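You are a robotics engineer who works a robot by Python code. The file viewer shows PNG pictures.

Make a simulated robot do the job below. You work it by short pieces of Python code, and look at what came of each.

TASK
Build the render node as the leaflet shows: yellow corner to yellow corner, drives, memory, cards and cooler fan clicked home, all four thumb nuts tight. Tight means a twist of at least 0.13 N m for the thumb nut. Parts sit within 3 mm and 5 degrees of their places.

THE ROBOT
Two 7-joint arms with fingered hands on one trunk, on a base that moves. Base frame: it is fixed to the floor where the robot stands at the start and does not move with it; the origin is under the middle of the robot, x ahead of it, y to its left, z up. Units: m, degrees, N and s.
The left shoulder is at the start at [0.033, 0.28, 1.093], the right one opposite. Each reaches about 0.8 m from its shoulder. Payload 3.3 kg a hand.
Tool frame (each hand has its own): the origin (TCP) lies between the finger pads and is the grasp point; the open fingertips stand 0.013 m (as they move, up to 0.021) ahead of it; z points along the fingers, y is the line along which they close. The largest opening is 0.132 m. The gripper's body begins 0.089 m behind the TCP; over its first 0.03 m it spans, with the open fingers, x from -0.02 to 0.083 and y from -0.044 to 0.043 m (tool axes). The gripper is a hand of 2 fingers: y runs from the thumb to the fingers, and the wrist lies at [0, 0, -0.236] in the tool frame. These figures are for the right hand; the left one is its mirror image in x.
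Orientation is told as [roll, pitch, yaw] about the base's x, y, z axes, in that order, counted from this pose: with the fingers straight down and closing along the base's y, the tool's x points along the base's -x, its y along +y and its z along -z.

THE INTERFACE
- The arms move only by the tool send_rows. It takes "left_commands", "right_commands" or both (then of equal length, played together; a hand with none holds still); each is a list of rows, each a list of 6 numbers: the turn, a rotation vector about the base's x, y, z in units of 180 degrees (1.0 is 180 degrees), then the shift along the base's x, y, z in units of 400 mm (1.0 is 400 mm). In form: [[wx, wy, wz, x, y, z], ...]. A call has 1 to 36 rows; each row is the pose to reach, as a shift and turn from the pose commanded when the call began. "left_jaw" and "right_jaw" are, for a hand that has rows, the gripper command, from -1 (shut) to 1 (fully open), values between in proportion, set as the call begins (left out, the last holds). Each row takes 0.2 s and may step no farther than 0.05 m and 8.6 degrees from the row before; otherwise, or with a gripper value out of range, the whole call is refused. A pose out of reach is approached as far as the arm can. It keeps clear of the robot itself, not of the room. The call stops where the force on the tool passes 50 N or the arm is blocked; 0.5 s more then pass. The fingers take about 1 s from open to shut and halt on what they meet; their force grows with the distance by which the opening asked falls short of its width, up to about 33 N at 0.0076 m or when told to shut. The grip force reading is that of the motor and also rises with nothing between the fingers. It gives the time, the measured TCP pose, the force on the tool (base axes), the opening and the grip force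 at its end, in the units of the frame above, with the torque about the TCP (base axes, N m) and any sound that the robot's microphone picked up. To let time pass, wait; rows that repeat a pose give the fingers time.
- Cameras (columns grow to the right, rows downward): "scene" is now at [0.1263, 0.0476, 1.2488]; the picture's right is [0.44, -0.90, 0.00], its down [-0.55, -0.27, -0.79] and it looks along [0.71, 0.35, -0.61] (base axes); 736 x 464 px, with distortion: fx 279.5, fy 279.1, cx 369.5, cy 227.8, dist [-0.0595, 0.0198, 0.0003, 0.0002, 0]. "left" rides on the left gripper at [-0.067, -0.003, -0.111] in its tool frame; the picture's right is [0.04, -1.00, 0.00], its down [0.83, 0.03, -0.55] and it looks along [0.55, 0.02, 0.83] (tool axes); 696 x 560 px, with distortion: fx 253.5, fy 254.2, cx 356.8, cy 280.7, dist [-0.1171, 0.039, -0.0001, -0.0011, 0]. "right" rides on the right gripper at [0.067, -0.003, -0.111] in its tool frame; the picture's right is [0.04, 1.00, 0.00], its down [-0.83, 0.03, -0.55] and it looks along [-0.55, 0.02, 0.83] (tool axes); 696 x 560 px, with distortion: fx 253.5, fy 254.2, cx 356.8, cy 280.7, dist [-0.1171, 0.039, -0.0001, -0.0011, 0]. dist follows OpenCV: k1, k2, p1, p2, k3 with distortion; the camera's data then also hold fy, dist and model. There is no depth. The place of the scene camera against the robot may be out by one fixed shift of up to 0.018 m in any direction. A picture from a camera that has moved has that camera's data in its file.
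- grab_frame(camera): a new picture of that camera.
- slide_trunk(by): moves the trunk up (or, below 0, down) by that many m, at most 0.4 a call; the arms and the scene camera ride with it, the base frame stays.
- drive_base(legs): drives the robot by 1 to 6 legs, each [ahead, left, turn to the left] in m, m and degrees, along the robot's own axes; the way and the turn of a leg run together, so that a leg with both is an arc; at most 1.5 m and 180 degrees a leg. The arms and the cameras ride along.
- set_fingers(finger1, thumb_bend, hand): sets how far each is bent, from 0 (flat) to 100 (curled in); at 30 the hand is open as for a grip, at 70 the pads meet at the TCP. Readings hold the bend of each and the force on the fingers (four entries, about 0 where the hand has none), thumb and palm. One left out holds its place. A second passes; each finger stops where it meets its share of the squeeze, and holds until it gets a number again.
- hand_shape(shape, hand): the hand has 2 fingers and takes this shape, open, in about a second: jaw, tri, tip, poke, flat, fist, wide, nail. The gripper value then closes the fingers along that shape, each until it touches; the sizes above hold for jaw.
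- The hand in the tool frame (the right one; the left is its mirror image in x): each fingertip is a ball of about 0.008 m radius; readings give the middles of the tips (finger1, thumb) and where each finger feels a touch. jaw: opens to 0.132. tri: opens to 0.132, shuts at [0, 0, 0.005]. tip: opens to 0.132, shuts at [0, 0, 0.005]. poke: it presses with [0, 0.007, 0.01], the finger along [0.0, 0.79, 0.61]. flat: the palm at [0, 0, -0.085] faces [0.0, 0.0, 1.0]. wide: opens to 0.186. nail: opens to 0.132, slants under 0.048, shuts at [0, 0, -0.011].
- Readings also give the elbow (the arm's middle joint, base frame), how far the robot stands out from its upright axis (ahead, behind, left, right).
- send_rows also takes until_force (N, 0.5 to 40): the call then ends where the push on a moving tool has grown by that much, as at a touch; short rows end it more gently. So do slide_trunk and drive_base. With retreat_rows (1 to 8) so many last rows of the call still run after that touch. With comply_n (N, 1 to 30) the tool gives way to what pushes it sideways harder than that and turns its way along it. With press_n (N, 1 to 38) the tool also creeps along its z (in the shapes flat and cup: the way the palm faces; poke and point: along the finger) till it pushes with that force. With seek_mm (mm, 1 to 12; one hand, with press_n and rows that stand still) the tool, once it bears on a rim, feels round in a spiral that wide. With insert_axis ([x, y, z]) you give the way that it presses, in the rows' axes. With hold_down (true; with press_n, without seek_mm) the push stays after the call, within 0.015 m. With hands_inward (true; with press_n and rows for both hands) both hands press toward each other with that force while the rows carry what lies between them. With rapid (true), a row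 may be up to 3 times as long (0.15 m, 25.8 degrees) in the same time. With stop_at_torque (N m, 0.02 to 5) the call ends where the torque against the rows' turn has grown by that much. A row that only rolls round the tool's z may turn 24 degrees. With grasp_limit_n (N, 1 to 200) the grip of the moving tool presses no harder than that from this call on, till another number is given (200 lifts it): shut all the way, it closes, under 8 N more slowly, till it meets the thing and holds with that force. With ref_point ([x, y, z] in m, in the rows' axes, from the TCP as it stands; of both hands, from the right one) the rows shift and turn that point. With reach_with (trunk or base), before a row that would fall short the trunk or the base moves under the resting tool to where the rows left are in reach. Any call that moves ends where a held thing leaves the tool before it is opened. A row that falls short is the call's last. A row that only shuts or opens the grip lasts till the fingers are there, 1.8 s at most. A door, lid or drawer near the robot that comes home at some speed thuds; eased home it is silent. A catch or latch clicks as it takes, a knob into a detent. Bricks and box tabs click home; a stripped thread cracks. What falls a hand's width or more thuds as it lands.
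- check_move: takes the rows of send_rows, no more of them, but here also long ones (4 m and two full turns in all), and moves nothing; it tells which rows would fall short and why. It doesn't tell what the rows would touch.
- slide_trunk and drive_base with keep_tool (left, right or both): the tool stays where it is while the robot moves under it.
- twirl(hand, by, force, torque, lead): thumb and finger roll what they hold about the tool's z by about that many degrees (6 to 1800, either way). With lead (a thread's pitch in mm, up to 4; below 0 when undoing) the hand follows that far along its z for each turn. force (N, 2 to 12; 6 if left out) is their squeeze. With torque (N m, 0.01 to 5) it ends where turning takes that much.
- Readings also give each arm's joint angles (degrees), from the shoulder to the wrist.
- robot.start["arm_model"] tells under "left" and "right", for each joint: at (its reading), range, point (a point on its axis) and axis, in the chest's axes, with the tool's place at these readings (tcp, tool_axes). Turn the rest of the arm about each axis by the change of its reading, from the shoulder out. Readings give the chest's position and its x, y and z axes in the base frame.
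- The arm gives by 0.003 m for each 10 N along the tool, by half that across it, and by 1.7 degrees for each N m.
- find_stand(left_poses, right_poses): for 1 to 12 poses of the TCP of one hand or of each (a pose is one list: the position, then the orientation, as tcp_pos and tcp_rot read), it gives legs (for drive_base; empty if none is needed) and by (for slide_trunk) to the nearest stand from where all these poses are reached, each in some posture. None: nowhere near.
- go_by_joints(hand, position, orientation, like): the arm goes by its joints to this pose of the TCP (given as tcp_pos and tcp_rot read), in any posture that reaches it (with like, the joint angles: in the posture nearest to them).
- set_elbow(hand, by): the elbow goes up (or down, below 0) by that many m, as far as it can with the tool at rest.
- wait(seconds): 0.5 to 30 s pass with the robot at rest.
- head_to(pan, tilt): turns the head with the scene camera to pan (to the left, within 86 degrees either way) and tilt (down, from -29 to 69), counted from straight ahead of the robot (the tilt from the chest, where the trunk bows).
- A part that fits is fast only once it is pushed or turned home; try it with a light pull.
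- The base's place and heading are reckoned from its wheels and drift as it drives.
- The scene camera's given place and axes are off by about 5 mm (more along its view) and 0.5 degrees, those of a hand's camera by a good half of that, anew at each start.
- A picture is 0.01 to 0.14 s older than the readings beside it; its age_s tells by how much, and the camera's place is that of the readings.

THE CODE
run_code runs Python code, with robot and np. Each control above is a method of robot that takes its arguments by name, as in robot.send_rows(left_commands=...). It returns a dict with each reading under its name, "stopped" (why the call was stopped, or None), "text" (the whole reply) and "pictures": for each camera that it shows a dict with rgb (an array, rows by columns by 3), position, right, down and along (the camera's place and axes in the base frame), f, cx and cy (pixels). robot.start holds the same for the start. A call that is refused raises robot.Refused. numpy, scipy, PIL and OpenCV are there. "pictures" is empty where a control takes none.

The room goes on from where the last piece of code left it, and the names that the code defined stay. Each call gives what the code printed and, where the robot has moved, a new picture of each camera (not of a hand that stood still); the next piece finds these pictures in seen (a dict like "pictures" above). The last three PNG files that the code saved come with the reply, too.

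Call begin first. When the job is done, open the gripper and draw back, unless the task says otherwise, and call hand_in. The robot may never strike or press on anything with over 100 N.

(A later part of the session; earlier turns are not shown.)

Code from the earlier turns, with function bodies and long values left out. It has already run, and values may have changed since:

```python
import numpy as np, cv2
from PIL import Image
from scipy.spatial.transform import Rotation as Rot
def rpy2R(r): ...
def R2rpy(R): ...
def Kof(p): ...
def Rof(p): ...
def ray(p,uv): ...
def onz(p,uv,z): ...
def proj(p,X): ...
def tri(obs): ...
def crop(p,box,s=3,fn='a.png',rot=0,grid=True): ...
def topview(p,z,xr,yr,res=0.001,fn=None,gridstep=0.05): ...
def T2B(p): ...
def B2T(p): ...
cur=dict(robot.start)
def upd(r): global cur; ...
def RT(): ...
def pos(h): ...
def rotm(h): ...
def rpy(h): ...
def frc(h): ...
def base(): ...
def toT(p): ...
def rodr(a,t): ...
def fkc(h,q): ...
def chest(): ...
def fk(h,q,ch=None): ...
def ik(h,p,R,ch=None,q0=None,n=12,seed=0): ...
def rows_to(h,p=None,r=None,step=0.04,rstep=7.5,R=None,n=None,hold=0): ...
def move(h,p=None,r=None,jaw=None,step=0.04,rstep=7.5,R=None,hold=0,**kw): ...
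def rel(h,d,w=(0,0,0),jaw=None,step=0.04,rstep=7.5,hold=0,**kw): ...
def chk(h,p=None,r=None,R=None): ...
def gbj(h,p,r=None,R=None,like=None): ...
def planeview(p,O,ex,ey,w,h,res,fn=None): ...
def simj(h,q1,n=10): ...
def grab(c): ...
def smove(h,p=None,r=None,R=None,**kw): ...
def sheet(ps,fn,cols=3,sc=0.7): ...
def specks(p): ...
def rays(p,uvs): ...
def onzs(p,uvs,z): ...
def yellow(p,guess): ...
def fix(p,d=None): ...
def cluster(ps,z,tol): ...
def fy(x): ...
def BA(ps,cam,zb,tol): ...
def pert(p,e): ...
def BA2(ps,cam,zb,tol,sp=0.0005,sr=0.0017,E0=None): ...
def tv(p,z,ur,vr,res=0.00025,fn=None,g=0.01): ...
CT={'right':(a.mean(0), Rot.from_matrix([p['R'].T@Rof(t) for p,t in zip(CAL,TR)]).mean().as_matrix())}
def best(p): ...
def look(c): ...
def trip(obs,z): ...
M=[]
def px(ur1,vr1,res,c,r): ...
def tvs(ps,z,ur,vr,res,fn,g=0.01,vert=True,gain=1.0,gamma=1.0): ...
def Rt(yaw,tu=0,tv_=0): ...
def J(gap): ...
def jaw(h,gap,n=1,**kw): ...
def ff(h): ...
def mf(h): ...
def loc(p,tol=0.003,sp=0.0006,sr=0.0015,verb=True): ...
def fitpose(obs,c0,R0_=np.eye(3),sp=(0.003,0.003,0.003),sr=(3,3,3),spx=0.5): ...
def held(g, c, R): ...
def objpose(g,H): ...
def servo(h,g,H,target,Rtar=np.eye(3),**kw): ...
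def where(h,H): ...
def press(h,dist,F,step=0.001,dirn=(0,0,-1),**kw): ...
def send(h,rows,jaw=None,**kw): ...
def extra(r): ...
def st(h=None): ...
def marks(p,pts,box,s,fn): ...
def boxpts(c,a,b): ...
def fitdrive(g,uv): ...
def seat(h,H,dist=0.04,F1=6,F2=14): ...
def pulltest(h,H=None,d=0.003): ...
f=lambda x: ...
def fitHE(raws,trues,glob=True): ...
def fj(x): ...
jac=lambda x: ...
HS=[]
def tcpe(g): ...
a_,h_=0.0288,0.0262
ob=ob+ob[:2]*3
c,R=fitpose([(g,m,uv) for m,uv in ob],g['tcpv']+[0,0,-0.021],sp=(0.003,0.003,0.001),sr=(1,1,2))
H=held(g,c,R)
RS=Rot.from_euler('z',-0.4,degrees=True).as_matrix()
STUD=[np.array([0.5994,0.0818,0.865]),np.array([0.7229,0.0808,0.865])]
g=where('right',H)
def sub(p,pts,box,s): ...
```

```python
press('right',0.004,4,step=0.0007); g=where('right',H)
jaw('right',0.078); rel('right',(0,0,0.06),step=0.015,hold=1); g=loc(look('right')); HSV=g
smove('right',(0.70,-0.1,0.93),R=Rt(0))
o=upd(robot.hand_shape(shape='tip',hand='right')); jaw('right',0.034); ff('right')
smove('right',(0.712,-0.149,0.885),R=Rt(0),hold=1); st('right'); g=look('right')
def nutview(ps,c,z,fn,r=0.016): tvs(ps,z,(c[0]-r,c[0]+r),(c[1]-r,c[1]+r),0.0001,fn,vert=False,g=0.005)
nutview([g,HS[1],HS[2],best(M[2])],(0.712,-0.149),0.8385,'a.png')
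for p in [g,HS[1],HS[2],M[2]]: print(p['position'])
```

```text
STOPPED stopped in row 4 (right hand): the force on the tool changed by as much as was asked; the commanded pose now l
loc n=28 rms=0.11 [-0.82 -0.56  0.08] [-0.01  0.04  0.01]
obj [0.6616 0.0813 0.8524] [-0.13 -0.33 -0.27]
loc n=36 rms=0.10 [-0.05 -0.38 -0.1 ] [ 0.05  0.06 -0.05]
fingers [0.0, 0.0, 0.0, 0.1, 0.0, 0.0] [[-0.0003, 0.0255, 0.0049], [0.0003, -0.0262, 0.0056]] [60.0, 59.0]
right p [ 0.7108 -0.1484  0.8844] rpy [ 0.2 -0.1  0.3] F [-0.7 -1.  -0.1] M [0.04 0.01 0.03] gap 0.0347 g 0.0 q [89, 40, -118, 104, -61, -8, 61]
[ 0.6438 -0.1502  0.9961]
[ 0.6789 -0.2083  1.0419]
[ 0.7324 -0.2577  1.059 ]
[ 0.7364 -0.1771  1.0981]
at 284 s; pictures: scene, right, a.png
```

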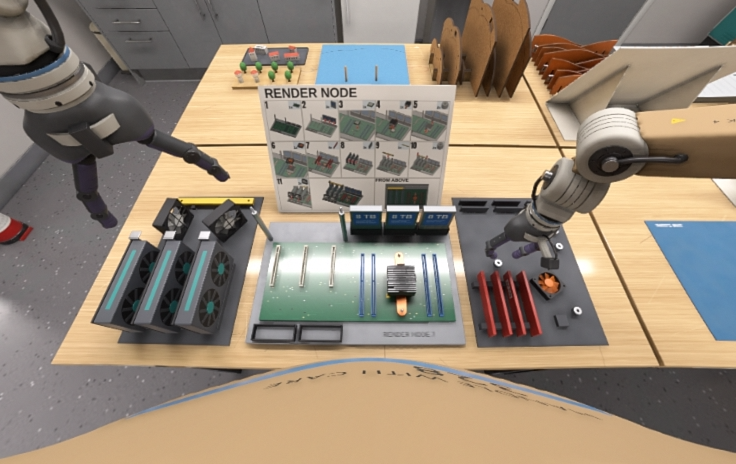

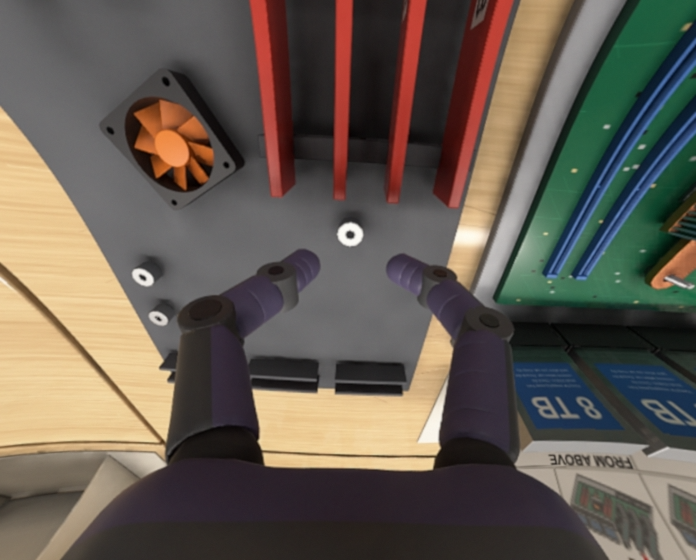

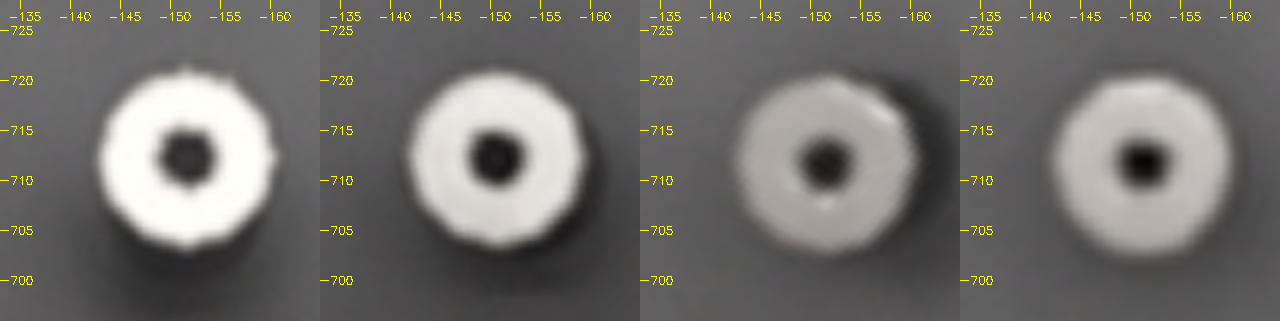

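```python
def hole(p,guess,z,r=0.0045,res=0.0001):
    # centre of the dark hole of a nut on the plane z
    c=np.array(guess[:2],float)
    for it in range(3):
        R_=0.008; im=planeview(p,(c[0]+R_,c[1]+R_,z),(0,-1,0),(-1,0,0),2*R_,2*R_,res).astype('f4').mean(2)
        n=im.shape[0]; yy,xx=np.mgrid[:n,:im.shape[1]]; rr=np.hypot(xx-R_/res,yy-R_/res)*res
        m=rr<(0.006 if it==0 else r); hi=np.percentile(im[m],85); lo=np.percentile(im[m],3)
        w=np.clip((hi*0.65+lo*0.35-im)/((hi-lo)*0.3),0,1)*m
        c=np.array([c[0]+R_-(w*yy).sum()/w.sum()*res,c[1]+R_-(w*xx).sum()/w.sum()*res])
    return np.r_[c,z]
ZN=0.8385
c=hole(g,(0.712,-0.1513),ZN); print(c,tcpe(g))
rel('right',np.r_[c[:2],0.848]-tcpe(g),step=0.012,hold=2); g=look('right'); c=hole(g,c,ZN); print(c,tcpe(g))
rel('right',np.r_[c[:2],0.8392]-tcpe(g),step=0.005,hold=2); g=look('right'); c=hole(g,c,ZN); print(c,tcpe(g)); st('right')
Image.fromarray(sub(g,[c,tcpe(g)+[0,0,-0.005]],(290,230,420,320),8)).save('a.png')
```

```text
[ 0.7123 -0.1517  0.8385] [ 0.7118 -0.149   0.8847]
[ 0.7117 -0.1513  0.8385] [ 0.712  -0.1508  0.848 ]
[ 0.7119 -0.1511  0.8385] [ 0.7118 -0.1511  0.8379]
right p [ 0.7121 -0.1507  0.838 ] rpy [ 0.2 -0.1  0.3] F [ 0.1  0.6 -0.8] M [-0.01  0.01 -0.03] gap 0.0347 g 0.1 q [82, 38, -120, 97, -56, -11, 56]
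at 287 s; pictures: scene, right, a.png
```

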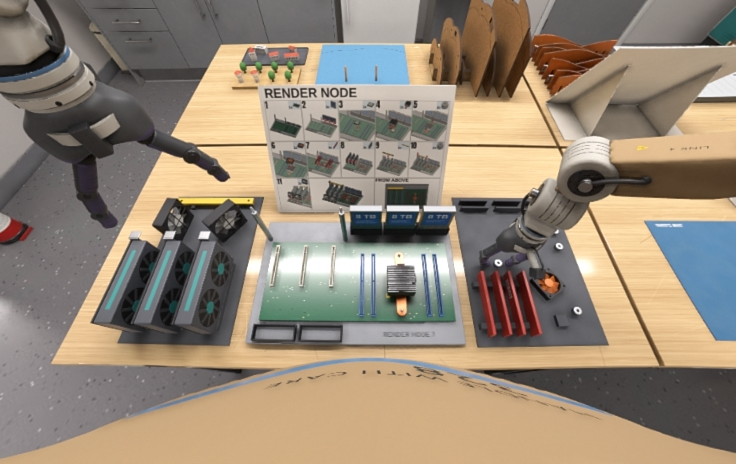

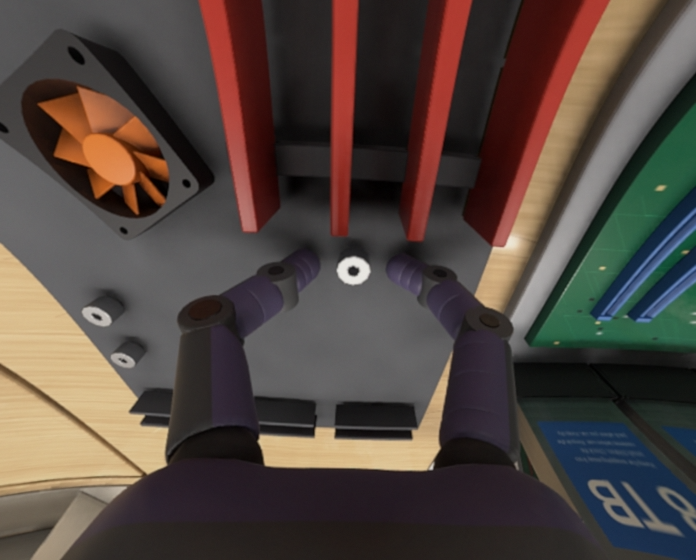

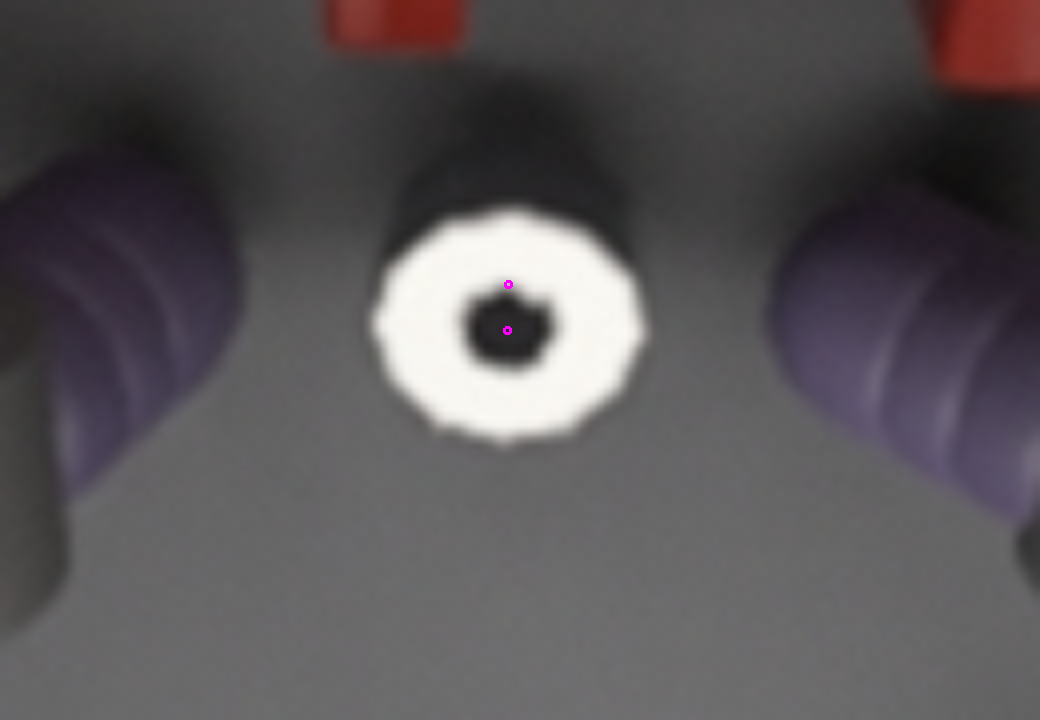

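```python
rel('right',(0,0,0.0005))
send('right',[[0]*6]*2,jaw=-1,grasp_limit_n=10); st('right'); ff('right'); print(cur.get('right_touch')); n0=look('right')
rel('right',(0,0,0.02),step=0.005); rel('right',(0,0,0.05),step=0.02)
smove('right',(0.7229,0.0808,0.908),R=Rt(0),step=0.025); smove('right',(0.7229,0.0808,0.887),R=Rt(0),step=0.01,hold=2); st('right'); ff('right')
g=loc(look('right')); print(g['tcpv'])
Image.fromarray(np.vstack([sub(p,None,(300,235,410,305),8) for p in [n0,g]])).save('a.png')
```

```text
right p [ 0.7121 -0.1506  0.838 ] rpy [ 0.2 -0.2  0.3] F [-0.5  0.4 -0.8] M [0.   0.01 0.03] gap 0.0143 g 4.2 q [82, 38, -120, 97, -56, -11, 56]
fingers [4.0, 0.0, 0.1, 0.0, 4.1, 0.0] [[-0.0005, 0.0151, 0.0048], [-0.0001, -0.0144, 0.0041]] [66.0, 66.0]
[[0.0016, 0.0081, 0.0043], [0.0003, -0.0084, 0.0055]]
right p [0.7232 0.0803 0.8877] rpy [ 0.  -0.1 -0.3] F [-0.5  0.1  0.5] M [0.02 0.   0.02] gap 0.0144 g 4.6 q [85, -1, -112, 81, -67, -2, 83]
fingers [3.7, 0.1, 0.0, 0.1, 3.9, 0.0] [[-0.0001, 0.016, 0.0055], [-0.0007, -0.0141, 0.0038]] [66.0, 66.0]
loc n=24 rms=0.55 [ 0.3  -0.44  0.21] [ 0.03  0.26 -0.01]
[0.7226 0.0798 0.8874]
at 295 s; pictures: scene, right, a.png
```

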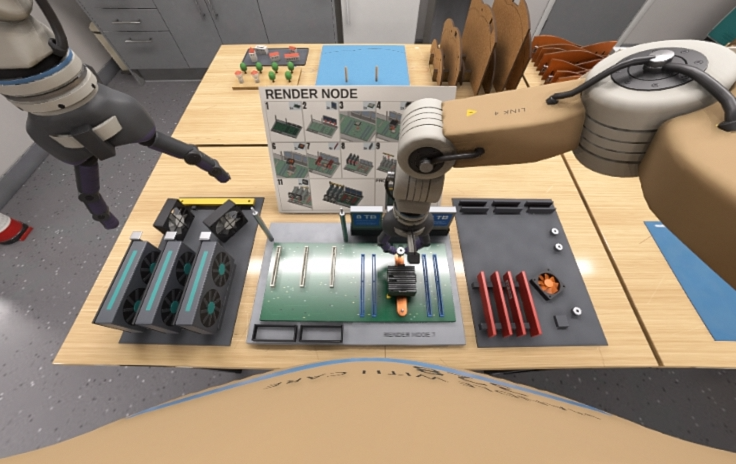

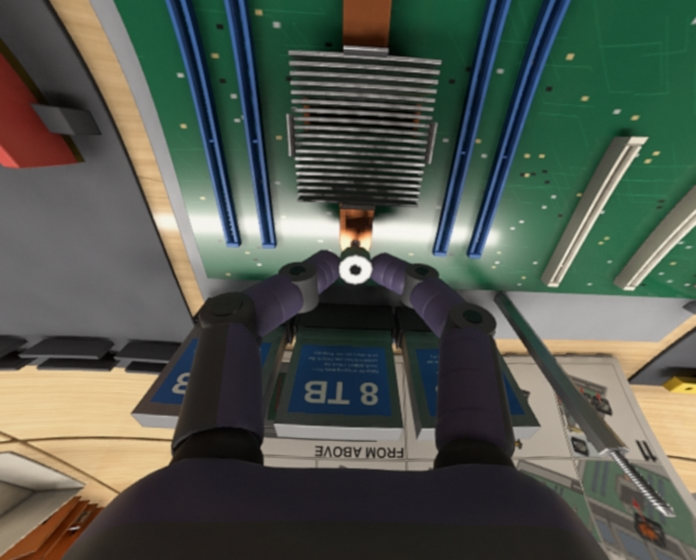

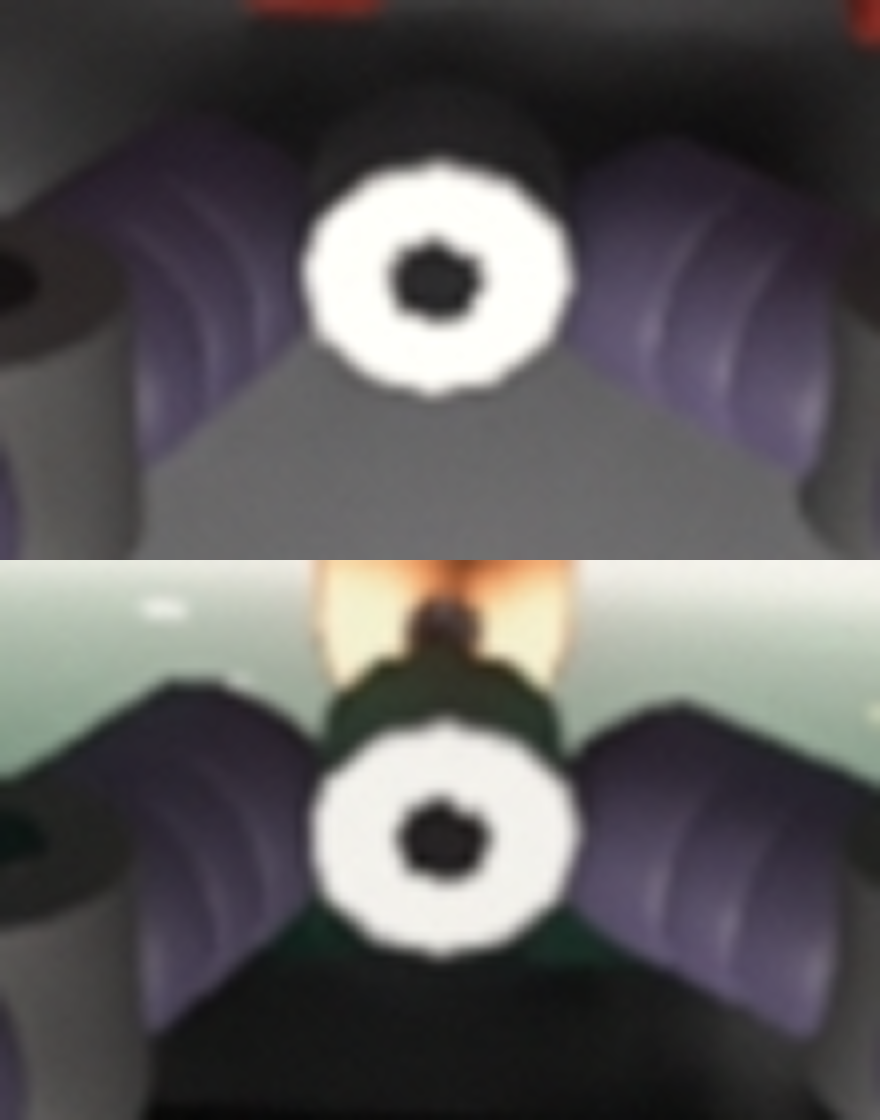

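```python
def nutpos(g,dz=0.0005):
    t=g['tcpv']; return hole(g,t,t[2]+dz)
c=nutpos(g); print(c)
H=held(g,c,np.eye(3))
servo('right',g,H,STUD[1]+[0,0,0.014+0.003]); g=where('right',H)
c,_=objpose(g,H); rel('right',np.r_[(STUD[1]-c)[:2],0],hold=1); g=where('right',H)
press('right',0.016,2,step=0.0007); st('right'); g=where('right',H)
Image.fromarray(sub(g,None,(300,225,410,305),8)).save('a.png')
```

```text
[0.722  0.081  0.8879]
obj at [0.722  0.081  0.8879] rot err [0. 0. 0.] move [ 0.9 -0.2 -5.9]
loc n=20 rms=0.08 [-0.23 -0.34 -0.23] [ 0.02  0.   -0.01]
obj [0.7232 0.0811 0.8812] [-0.11 -0.21  0.02]
loc n=21 rms=0.08 [-0.34 -0.53 -0.72] [ 0.01  0.   -0.06]
obj [0.7223 0.0811 0.8819] [-0.09 -0.25  0.04]
STOPPED stopped in row 18 (right hand): the force on the tool changed by as much as was asked; the commanded pose now 
right p [0.7242 0.0799 0.8698] rpy [ 0.  -0.1 -0.2] F [ 1.   1.6 -1.2] M [ 0.    0.   -0.01] gap 0.0144 g 5.5 q [83, -2, -114, 78, -65, -3, 81]
loc n=18 rms=0.09 [-0.88  0.04 -0.16] [-0.02  0.06  0.  ]
obj [0.7228 0.081  0.8696] [-0.08 -0.28  0.  ]
at 301 s; pictures: scene, right, a.png
```

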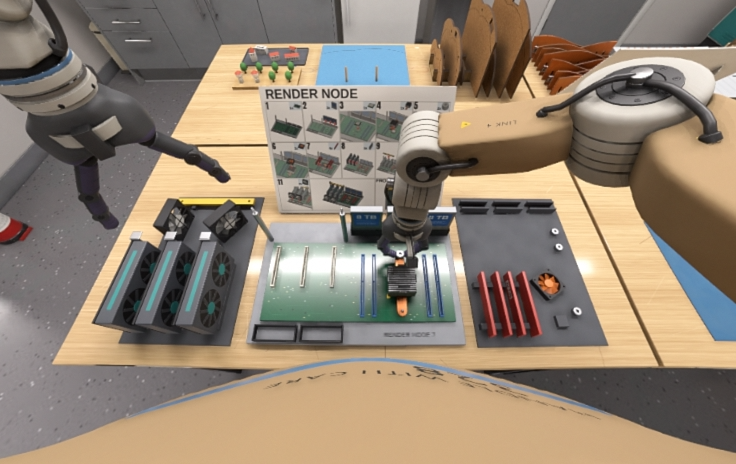

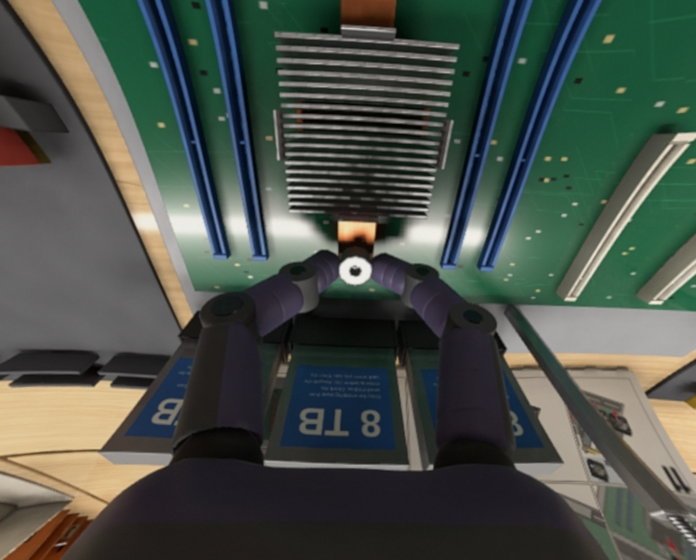

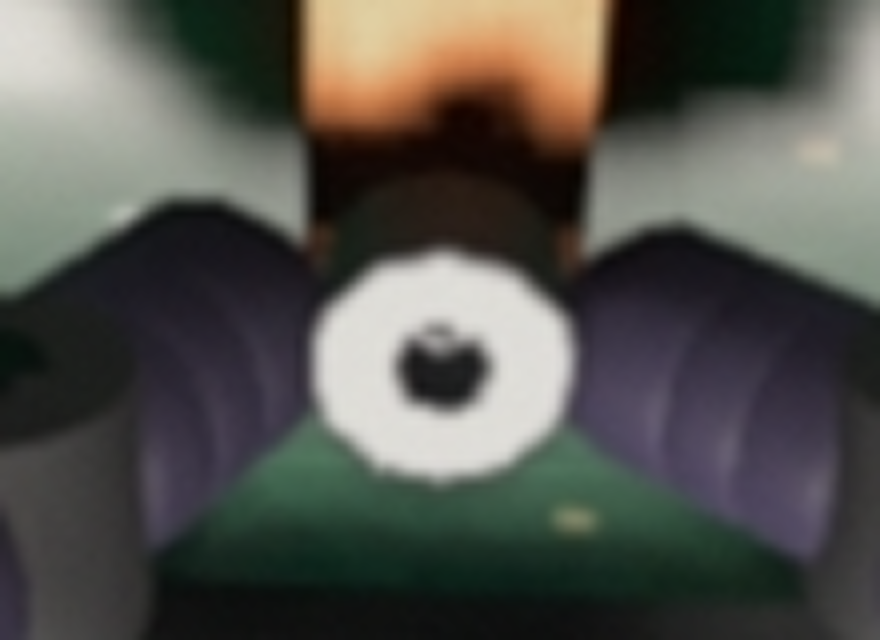

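```python
press('right',0.003,2,step=0.0005); st('right'); g=where('right',H)
o=upd(robot.twirl(hand='right',by=180,force=6,torque=0.06,lead=1.0)); extra(o); print(o['stopped']); st('right'); ff('right')
g2=loc(look('right')); print(g2['tcpv'])
Image.fromarray(np.hstack([sub(p,None,(310,225,400,305),8) for p in [g,g2]])).save('a.png')
```

```text
STOPPED stopped in row 5 (right hand): the force on the tool changed by as much as was asked; the commanded pose now l
right p [0.7245 0.0798 0.8694] rpy [ 0.1 -0.2 -0.2] F [2.1 0.7 0.4] M [ 0.03 -0.04 -0.04] gap 0.0135 g 9.8 q [83, -2, -114, 78, -65, -3, 81]
loc n=17 rms=0.18 [-0.83 -0.   -0.14] [-0.03  0.1   0.01]
obj [0.7231 0.0808 0.8692] [-0.06 -0.27 -0.01]
  > heard: pop
  > fingers rolled: 130.0
  > strokes: 3
it has come off its thread and is still held
right p [0.7342 0.0747 0.8753] rpy [  -0.3   -0.6 -108. ] F [-2.5  0.8  1.7] M [-0.    0.02  0.02] gap 0.0166 g 5.0 q [70, 0, -88, 67, -84, -19, 173]
fingers [2.0, 0.0, 0.0, 0.0, 3.8, 0.0] [[-0.0002, -0.0006, 0.002], [0.0001, -0.0271, 0.0047]] [74.0, 59.0]
loc n=10 rms=0.09 [-0.21  0.09  0.66] [-0.03 -0.02 -0.05]
[0.7341 0.0747 0.8758]
at 337 s; pictures: scene, right, a.png
```

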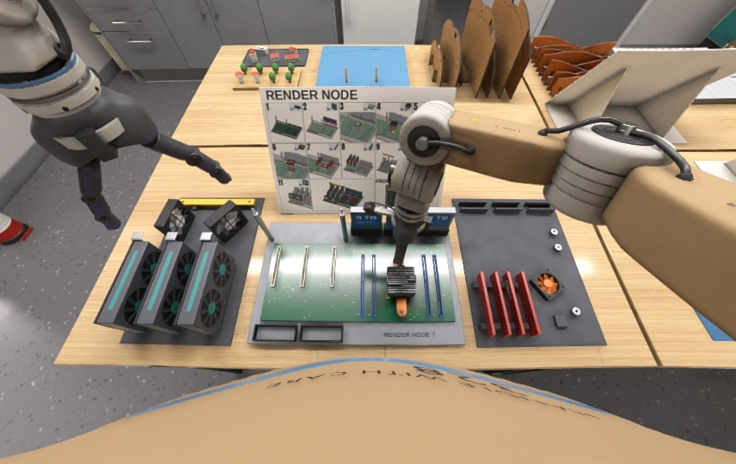

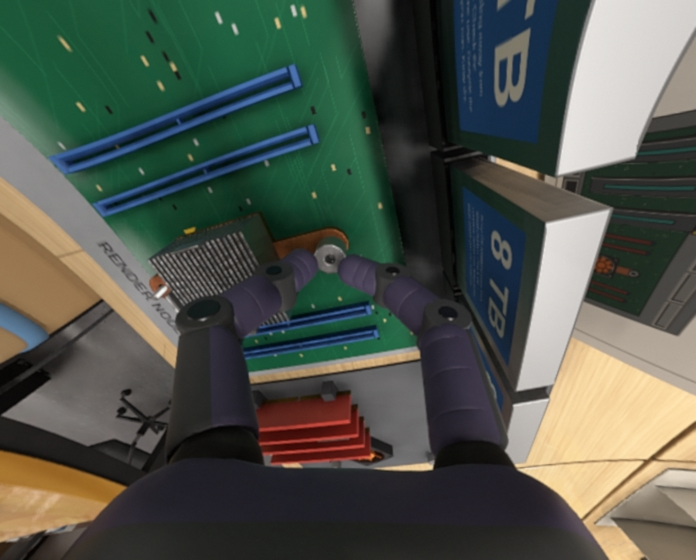

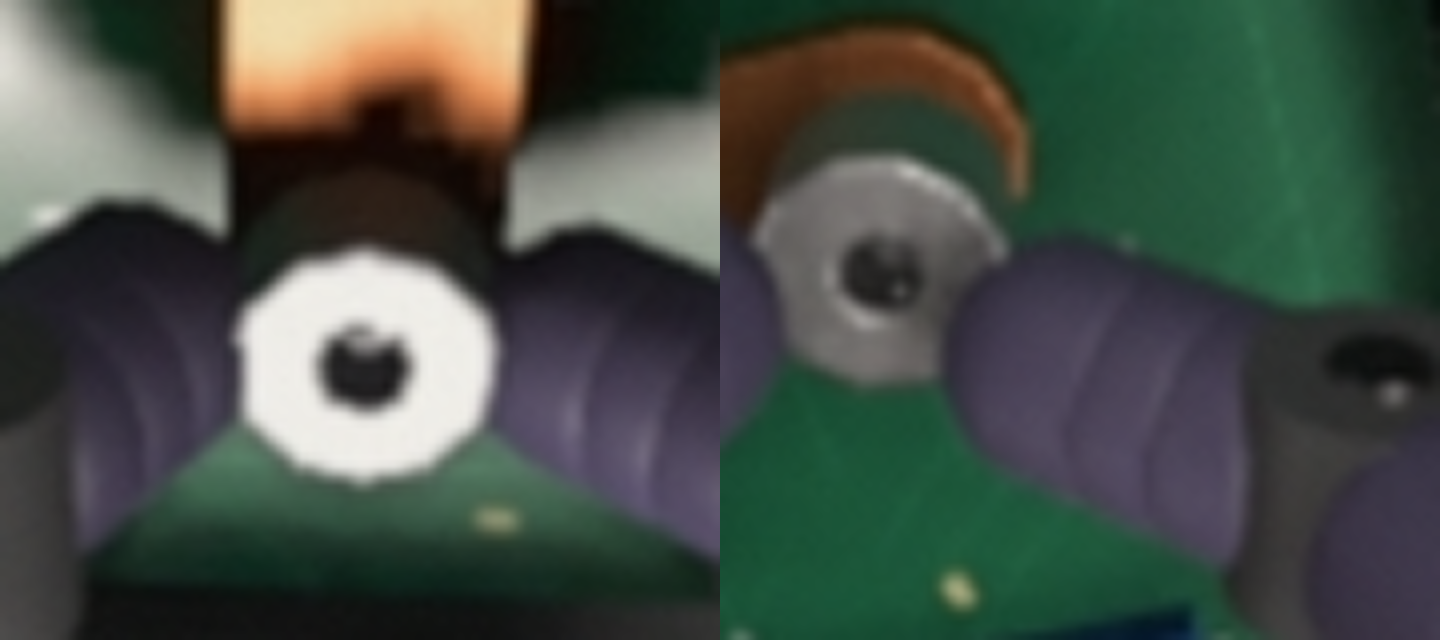

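```python
print(o['text']); print(cur.get('right_touch'))
for z in [0.866,0.869,0.872,0.875]: print(hole(g2,onz(g2,(329.8,258.7),z),z))
crop(g2,(130,190,400,350),5,'a.png')
sc=grab('scene'); crop(sc,(360,210,450,330),8,'b.png')
```

```text
t: 336.9
left_tcp_pos: [0.517, 0.61, 1.139]
left_tcp_rot: [0.3, -0.1, 48.4]
left_contact_force: [0.1, -0.1, -0.3]
left_moment: [0.01, -0.03, 0.02]
left_finger_gap: 0.1321
left_grasp_force: 0.2
left_shape: jaw
left_bend: [30.0, 30.0]
left_finger forces: [0.0, 0.1, 0.0, 0.0, 0.0, 0.0]
left_fingertips: [[-0.0007, 0.0738, 0.0054], [-0.0006, -0.0753, 0.0054]]
left_joint angles: [127.7, 41.0, -106.0, 124.6, -82.1, 27.8, -68.2]
left_elbow: [0.3626, 0.7481, 1.4501]
right_tcp_pos: [0.6752, 0.2979, 0.8753]
right_tcp_rot: [-0.3, -0.6, -90.0]
right_contact_force: [-2.6, 0.0, 1.7]
right_moment: [-0.01, 0.02, 0.02]
right_finger_gap: 0.0166
right_grasp_force: 5.0
right_shape: tip
right_bend: [74.0, 59.0]
right_finger forces: [2.0, 0.0, 0.0, 0.0, 3.8, 0.0]
right_fingertips: [[-0.0002, -0.0006, 0.002], [0.0001, -0.0271, 0.0047]]
right_touch: [[0.0012, -0.005, 0.0068], [0.0023, -0.0203, 0.0079]]
right_joint angles: [69.8, 0.5, -88.4, 67.2, -83.6, -19.2, 173.3]
right_elbow: [0.6583, 0.102, 1.2154]
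trunk travel left (down, up): [-0.596, 0.165]
robot x, y, heading: [0.2982, 0.2558, 18.1]
stands out: [0.455, 0.305, 0.519, 0.332]
chest position: [0.3022, 0.2577, 1.3139]
chest axes: [[0.9509, 0.3092, -0.0086], [-0.3092, 0.951, -0.0012], [0.0078, 0.0038, 1.0]]
head pan, tilt: [-0.1, 59.9]
heard: pop
fingers rolled: 130.0
strokes: 3
stopped: it has come off its thread and is still held
[[0.0012, -0.005, 0.0068], [0.0023, -0.0203, 0.0079]]
[0.723  0.0783 0.866 ]
[0.724  0.0797 0.869 ]
[0.725  0.0811 0.872 ]
[0.726  0.0825 0.875 ]
at 337 s; pictures: a.png, b.png
```

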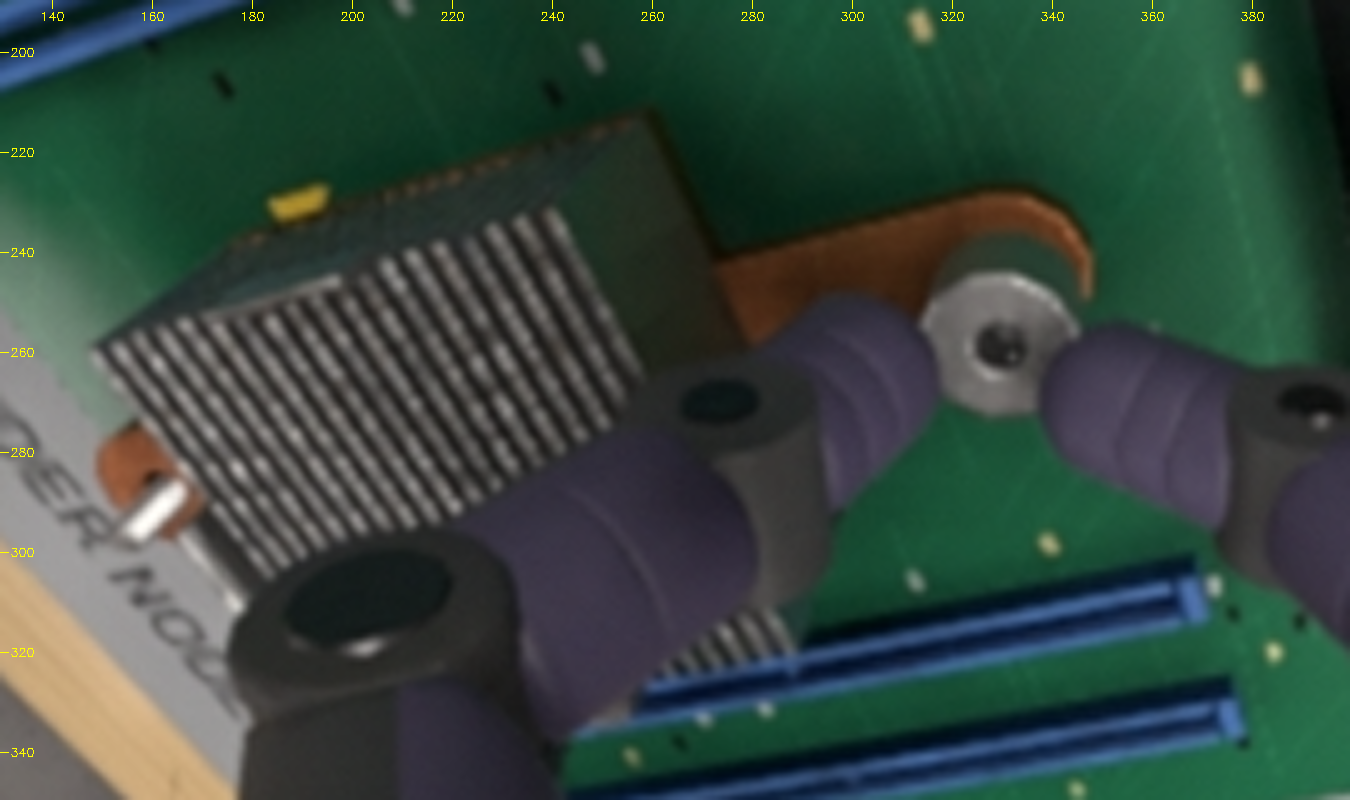

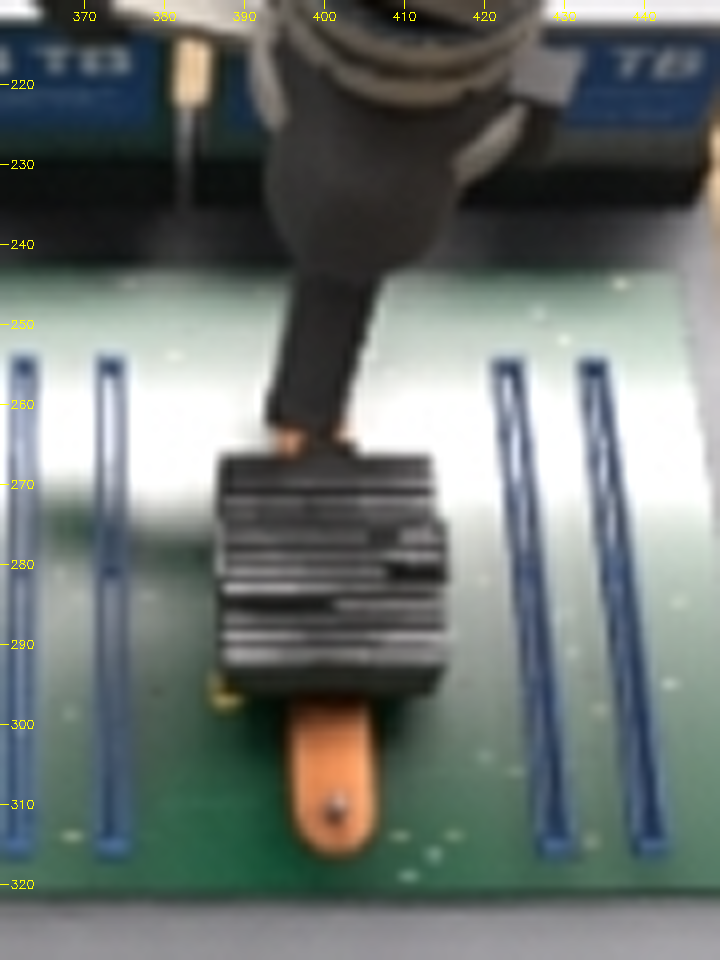

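```python
o=upd(robot.set_fingers(finger1=71,thumb_bend=57,hand='right')); extra(o); st('right'); ff('right'); print(cur.get('right_touch'))
rel('right',(0,0,0.012),step=0.002,until_force=6); st('right'); ff('right')
```

```text
right p [0.7355 0.074  0.8753] rpy [  -0.3   -0.6 -108.1] F [-0.8  0.9 -0.2] M [-0.   -0.01  0.  ] gap 0.0225 g 0.0 q [70, 0, -88, 67, -84, -19, 173]
fingers [0.0, 0.0, 0.1, 0.1, 0.1, 0.1] [[-0.0004, 0.0063, 0.0042], [-0.0001, -0.0303, 0.0041]] [71.0, 56.0]
[[0.0012, -0.005, 0.0068], [0.0023, -0.0203, 0.0079]]
  > right hand out of reach, approached as far as the arm can: row 4 (row 4: joint 5, 7 at its end (1 is at the shoulder); short by 0.004 m and 0.0 degrees)
right p [0.7362 0.0752 0.8814] rpy [  -0.2   -0.6 -108.1] F [-0.4 -0.7  0.4] M [ 0.   -0.03 -0.02] gap 0.0221 g 0.2 q [70, 0, -88, 67, -84, -19, 174]
fingers [0.0, 0.1, 0.1, 0.0, 0.0, 0.0] [[-0.0004, 0.0063, 0.0042], [-0.0001, -0.0303, 0.0041]] [71.0, 56.0]
at 339 s; pictures: scene, right
```

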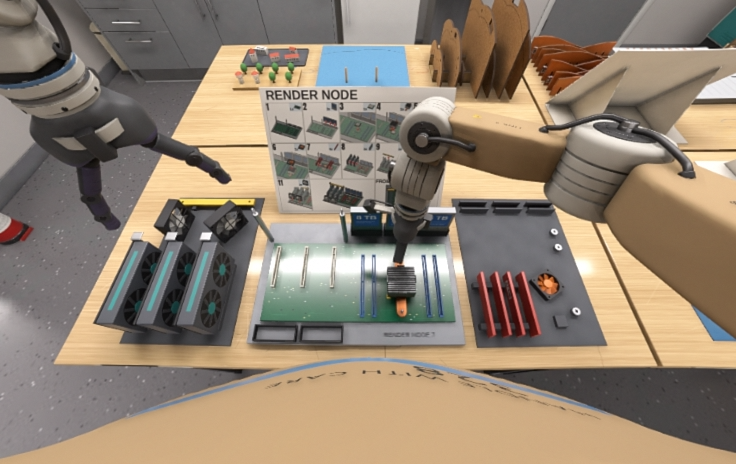

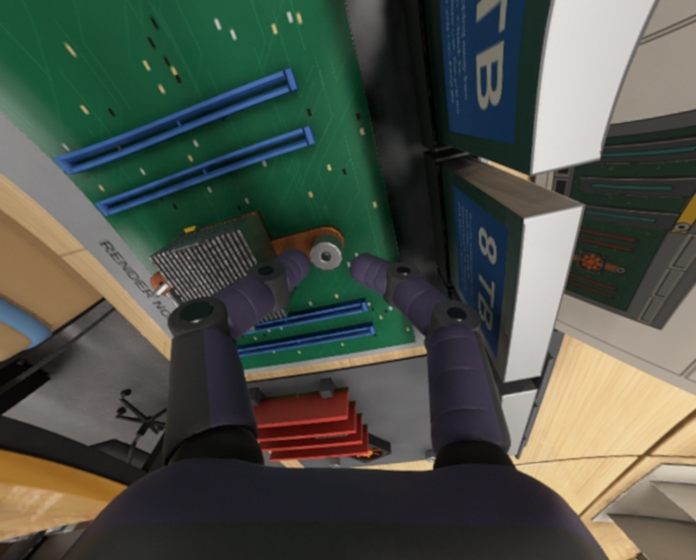

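```python
rel('right',(-0.004,0,0.014),(0,0,8),step=0.002,until_force=5); st('right')
rel('right',(-0.012,0,0.02),(0,0,10),step=0.004,until_force=5); st('right')
if not cur['stopped']:
    smove('right',(0.715,0.08,0.92),R=Rt(-45)); smove('right',(0.72,0.081,0.905),R=Rt(0),jaw=J(0.03),hold=2); st('right'); ff('right')
    g3=loc(look('right'))
    for z in [0.866,0.869,0.872]: print(hole(g3,(0.723,0.081),z))
    crop(g3,(280,130,440,300),6,'a.png')
```

```text
right p [0.7336 0.0759 0.8938] rpy [ -0.4  -0.7 -99.8] F [ 0.5  0.3 -0.2] M [ 0.01 -0.01 -0.02] gap 0.0221 g 0.1 q [77, 1, -97, 74, -80, -11, 173]
right p [0.7215 0.0748 0.9132] rpy [ -0.3  -0.6 -89.8] F [ 0.5  0.2 -0.1] M [0.   0.01 0.03] gap 0.0221 g 0.0 q [83, 2, -102, 82, -77, -6, 170]
right p [0.7203 0.0799 0.9054] rpy [ 0.1  0.1 -0.1] F [ 0.3 -0.1  0. ] M [ 0.03 -0.01  0.01] gap 0.0303 g 0.0 q [89, -2, -117, 84, -63, 2, 87]
fingers [0.1, 0.0, 0.0, 0.0, 0.0, 0.0] [[0.0001, 0.0225, 0.0053], [0.0001, -0.0238, 0.0049]] [61.0, 61.0]
loc n=24 rms=0.12 [-0.51 -0.51  0.09] [ 0.04  0.12 -0.07]
[0.7256 0.0809 0.866 ]
[0.7241 0.0809 0.869 ]
[0.7227 0.0809 0.872 ]
at 346 s; pictures: scene, right, a.png
```

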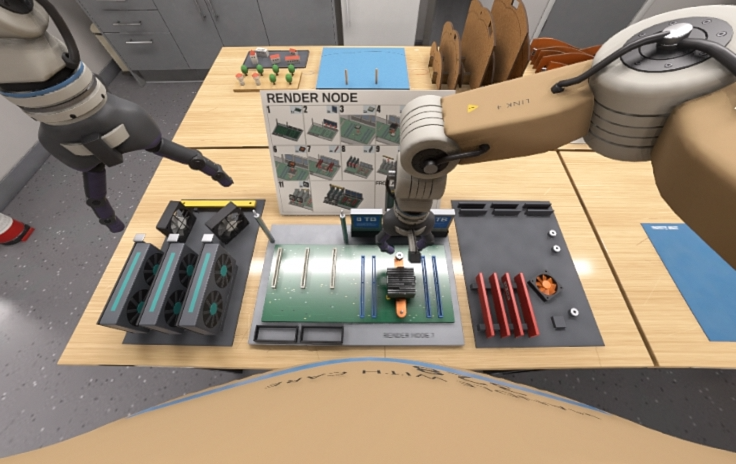

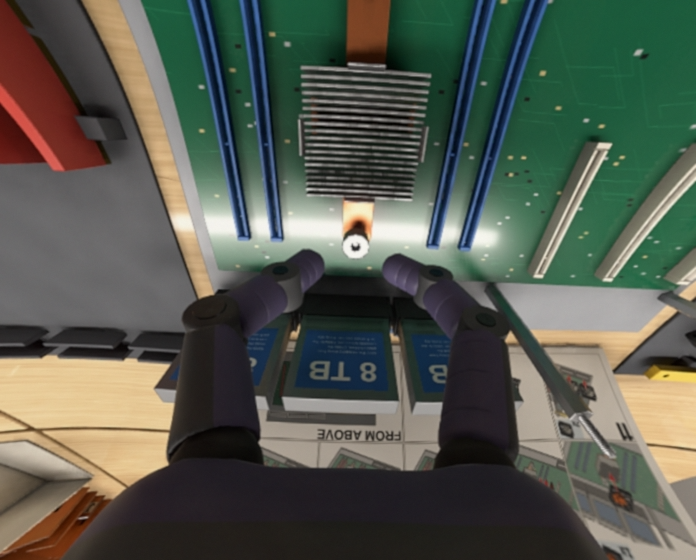

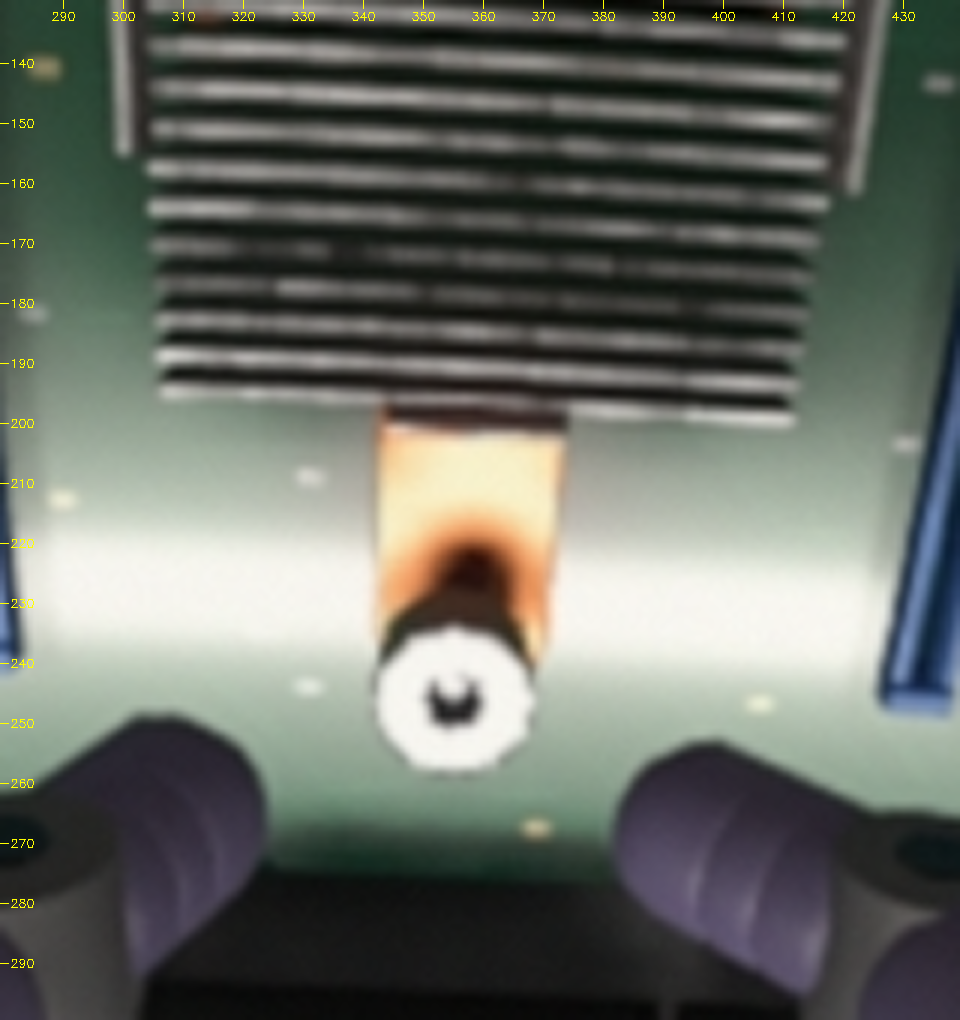

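```python
def intool(p,uv,x):
    t,Rc=CT[p['cam']]; q=dict(p); q['position']=t; q['right'],q['down'],q['along']=Rc.T
    o_,d=ray(q,uv); return o_+d*(x-o_[0])/d[0]
for x in [0.009,0.011]:
    print([intool(g,uv,x).round(4) for uv in [(294,270.5),(420,271.5),(228,306),(468,316)]])
    print([intool(g,uv,x).round(4) for uv in [(280,269),(434,272),(208,310),(485,319)]])
Image.fromarray(sub(g,None,(180,235,520,360),4)).save('a.png')
```

```text
[array([ 0.009 , -0.0256, -0.0172]), array([ 0.009 ,  0.0308, -0.0133]), array([ 0.009 , -0.0443, -0.0431]), array([ 0.009 ,  0.0428, -0.0432])]
[array([ 0.009 , -0.0321, -0.0165]), array([ 0.009 ,  0.0375, -0.0132]), array([ 0.009 , -0.0505, -0.0458]), array([ 0.009 ,  0.0488, -0.0446])]
[array([ 0.011 , -0.0248, -0.0204]), array([ 0.011 ,  0.0298, -0.0167]), array([ 0.011 , -0.0428, -0.0454]), array([ 0.011 ,  0.0413, -0.0455])]
[array([ 0.011 , -0.031 , -0.0197]), array([ 0.011 ,  0.0362, -0.0165]), array([ 0.011 , -0.0488, -0.048 ]), array([ 0.011 ,  0.0472, -0.0469])]
at 346 s; pictures: a.png
```

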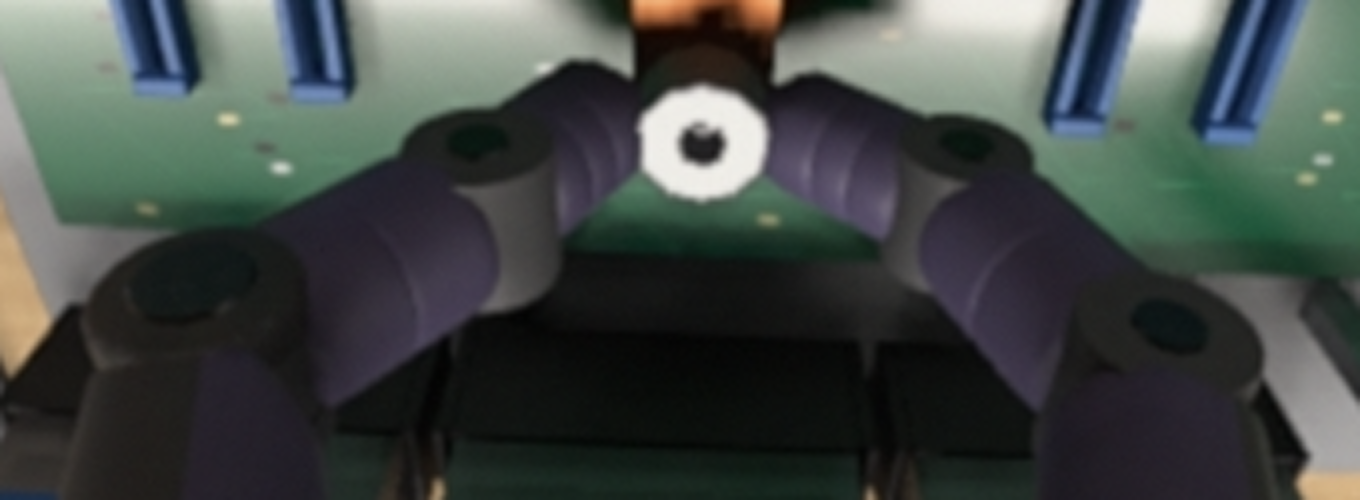

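```python
def ringz(p,axis,zs,rad=0.0086):
    # height of the nut's top on a known vertical axis, from the brightness step at its rim
    best_=[]; th=np.linspace(0,2*np.pi,72,endpoint=False); gray=p['rgb'].astype('f4').mean(2)
    d0=p['position'][:2]-np.array(axis[:2]); d0/=np.linalg.norm(d0)
    e=np.c_[np.cos(th),np.sin(th)]; use=np.abs(e@d0)>0.5
    for z in zs:
        v=[]
        for r_ in (rad-0.0007,rad+0.0007):
            uv=proj(p,np.c_[np.array(axis[:2])+r_*e[use],np.full(use.sum(),z)]).astype('f4')
            v.append(cv2.remap(gray,uv[None,:,0],uv[None,:,1],cv2.INTER_LINEAR)[0])
        best_.append(np.abs(v[0]-v[1]).mean())
    return float(zs[int(np.argmax(best_))])
ZS=np.arange(0.860,0.876,0.0001)
print(ringz(g3,STUD[1],ZS),ringz(g,STUD[1],ZS),ringz(g2,STUD[1],ZS))
def center(h,P,yaw,jaw_=None,tol=0.0005):
    for it in range(3):
        g=loc(look(h),verb=False); t=g.get('tcpv',g['tcp']); Rv=g.get('Rv',g['R']); d=np.array(P)-t
        w=np.degrees(Rot.from_matrix(Rt(yaw)@Rv.T).as_rotvec())
        if np.abs(d).max()<tol and np.abs(w).max()<0.4: break
        rel(h,d,w,step=0.008,hold=1,jaw=jaw_)
    return g
def turn(h,ang,tq,step=6,dz=0.0,**kw):
    N=int(np.ceil(abs(ang)/step)); rows=[[0,0,ang*i/N/180,0,0,dz*i/N/0.4] for i in range(1,N+1)]
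    if tq: kw['stop_at_torque']=tq
    return send(h,rows,**kw)
center('right',(0.7229,0.0809,0.88),0,J(0.026))
g=center('right',(0.7229,0.0809,0.8695),0); print(g['tcpv'],ringz(g,STUD[1],ZS))
turn('right',36,None,step=8,until_force=4); st('right'); g=loc(look('right')); print(g['tcpv'])
send('right',[[0]*6]*2,jaw=-1,grasp_limit_n=10); st('right'); ff('right')
turn('right',-72,0.08,press_n=2); st('right'); ff('right'); g=loc(look('right')); print(g['tcpv'],ringz(g,STUD[1],ZS))
Image.fromarray(sub(g,None,(250,200,460,330),5)).save('a.png')
```

```text
0.8700999999999989 0.8704999999999988 0.869099999999999
[0.7228 0.0806 0.8694] 0.8701999999999989
right p [0.7231 0.0796 0.871 ] rpy [ 0.4 -0.1 36.2] F [-0.5 -0.4  0.5] M [-0.01 -0.01  0.01] gap 0.0248 g 0.0 q [90, -6, -128, 81, -52, 5, 52]
loc n=22 rms=0.10 [-0.58  0.41  0.35] [-0.01 -0.04 -0.12]
[0.723  0.0804 0.8696]
right p [0.7237 0.079  0.869 ] rpy [ 0.1 -0.1 36. ] F [-1.3 -0.6 -0.3] M [ 0.03 -0.02  0.05] gap 0.0126 g 4.3 q [90, -6, -128, 81, -52, 5, 52]
fingers [7.1, 0.0, 0.1, 0.1, 7.3, 0.0] [[0.0006, 0.0137, 0.0048], [-0.0005, -0.0152, 0.0058]] [66.0, 66.0]
right p [0.7223 0.0816 0.8688] rpy [ -0.2  -0.2 -35.9] F [-2.1  0.5  0.7] M [0.03 0.01 0.  ] gap 0.0134 g 10.0 q [80, -2, -111, 76, -68, -5, 114]
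fingers [9.3, 0.1, 0.1, 0.1, 10.1, 0.0] [[0.0006, 0.0137, 0.0048], [0.0006, -0.0141, 0.0036]] [67.0, 66.0]
loc n=5 rms=0.04 [-0.55 -0.05 -0.24] [0.01 0.03 0.  ]
[0.7221 0.081  0.8678] 0.8695999999999989
at 355 s; pictures: scene, right, a.png
```

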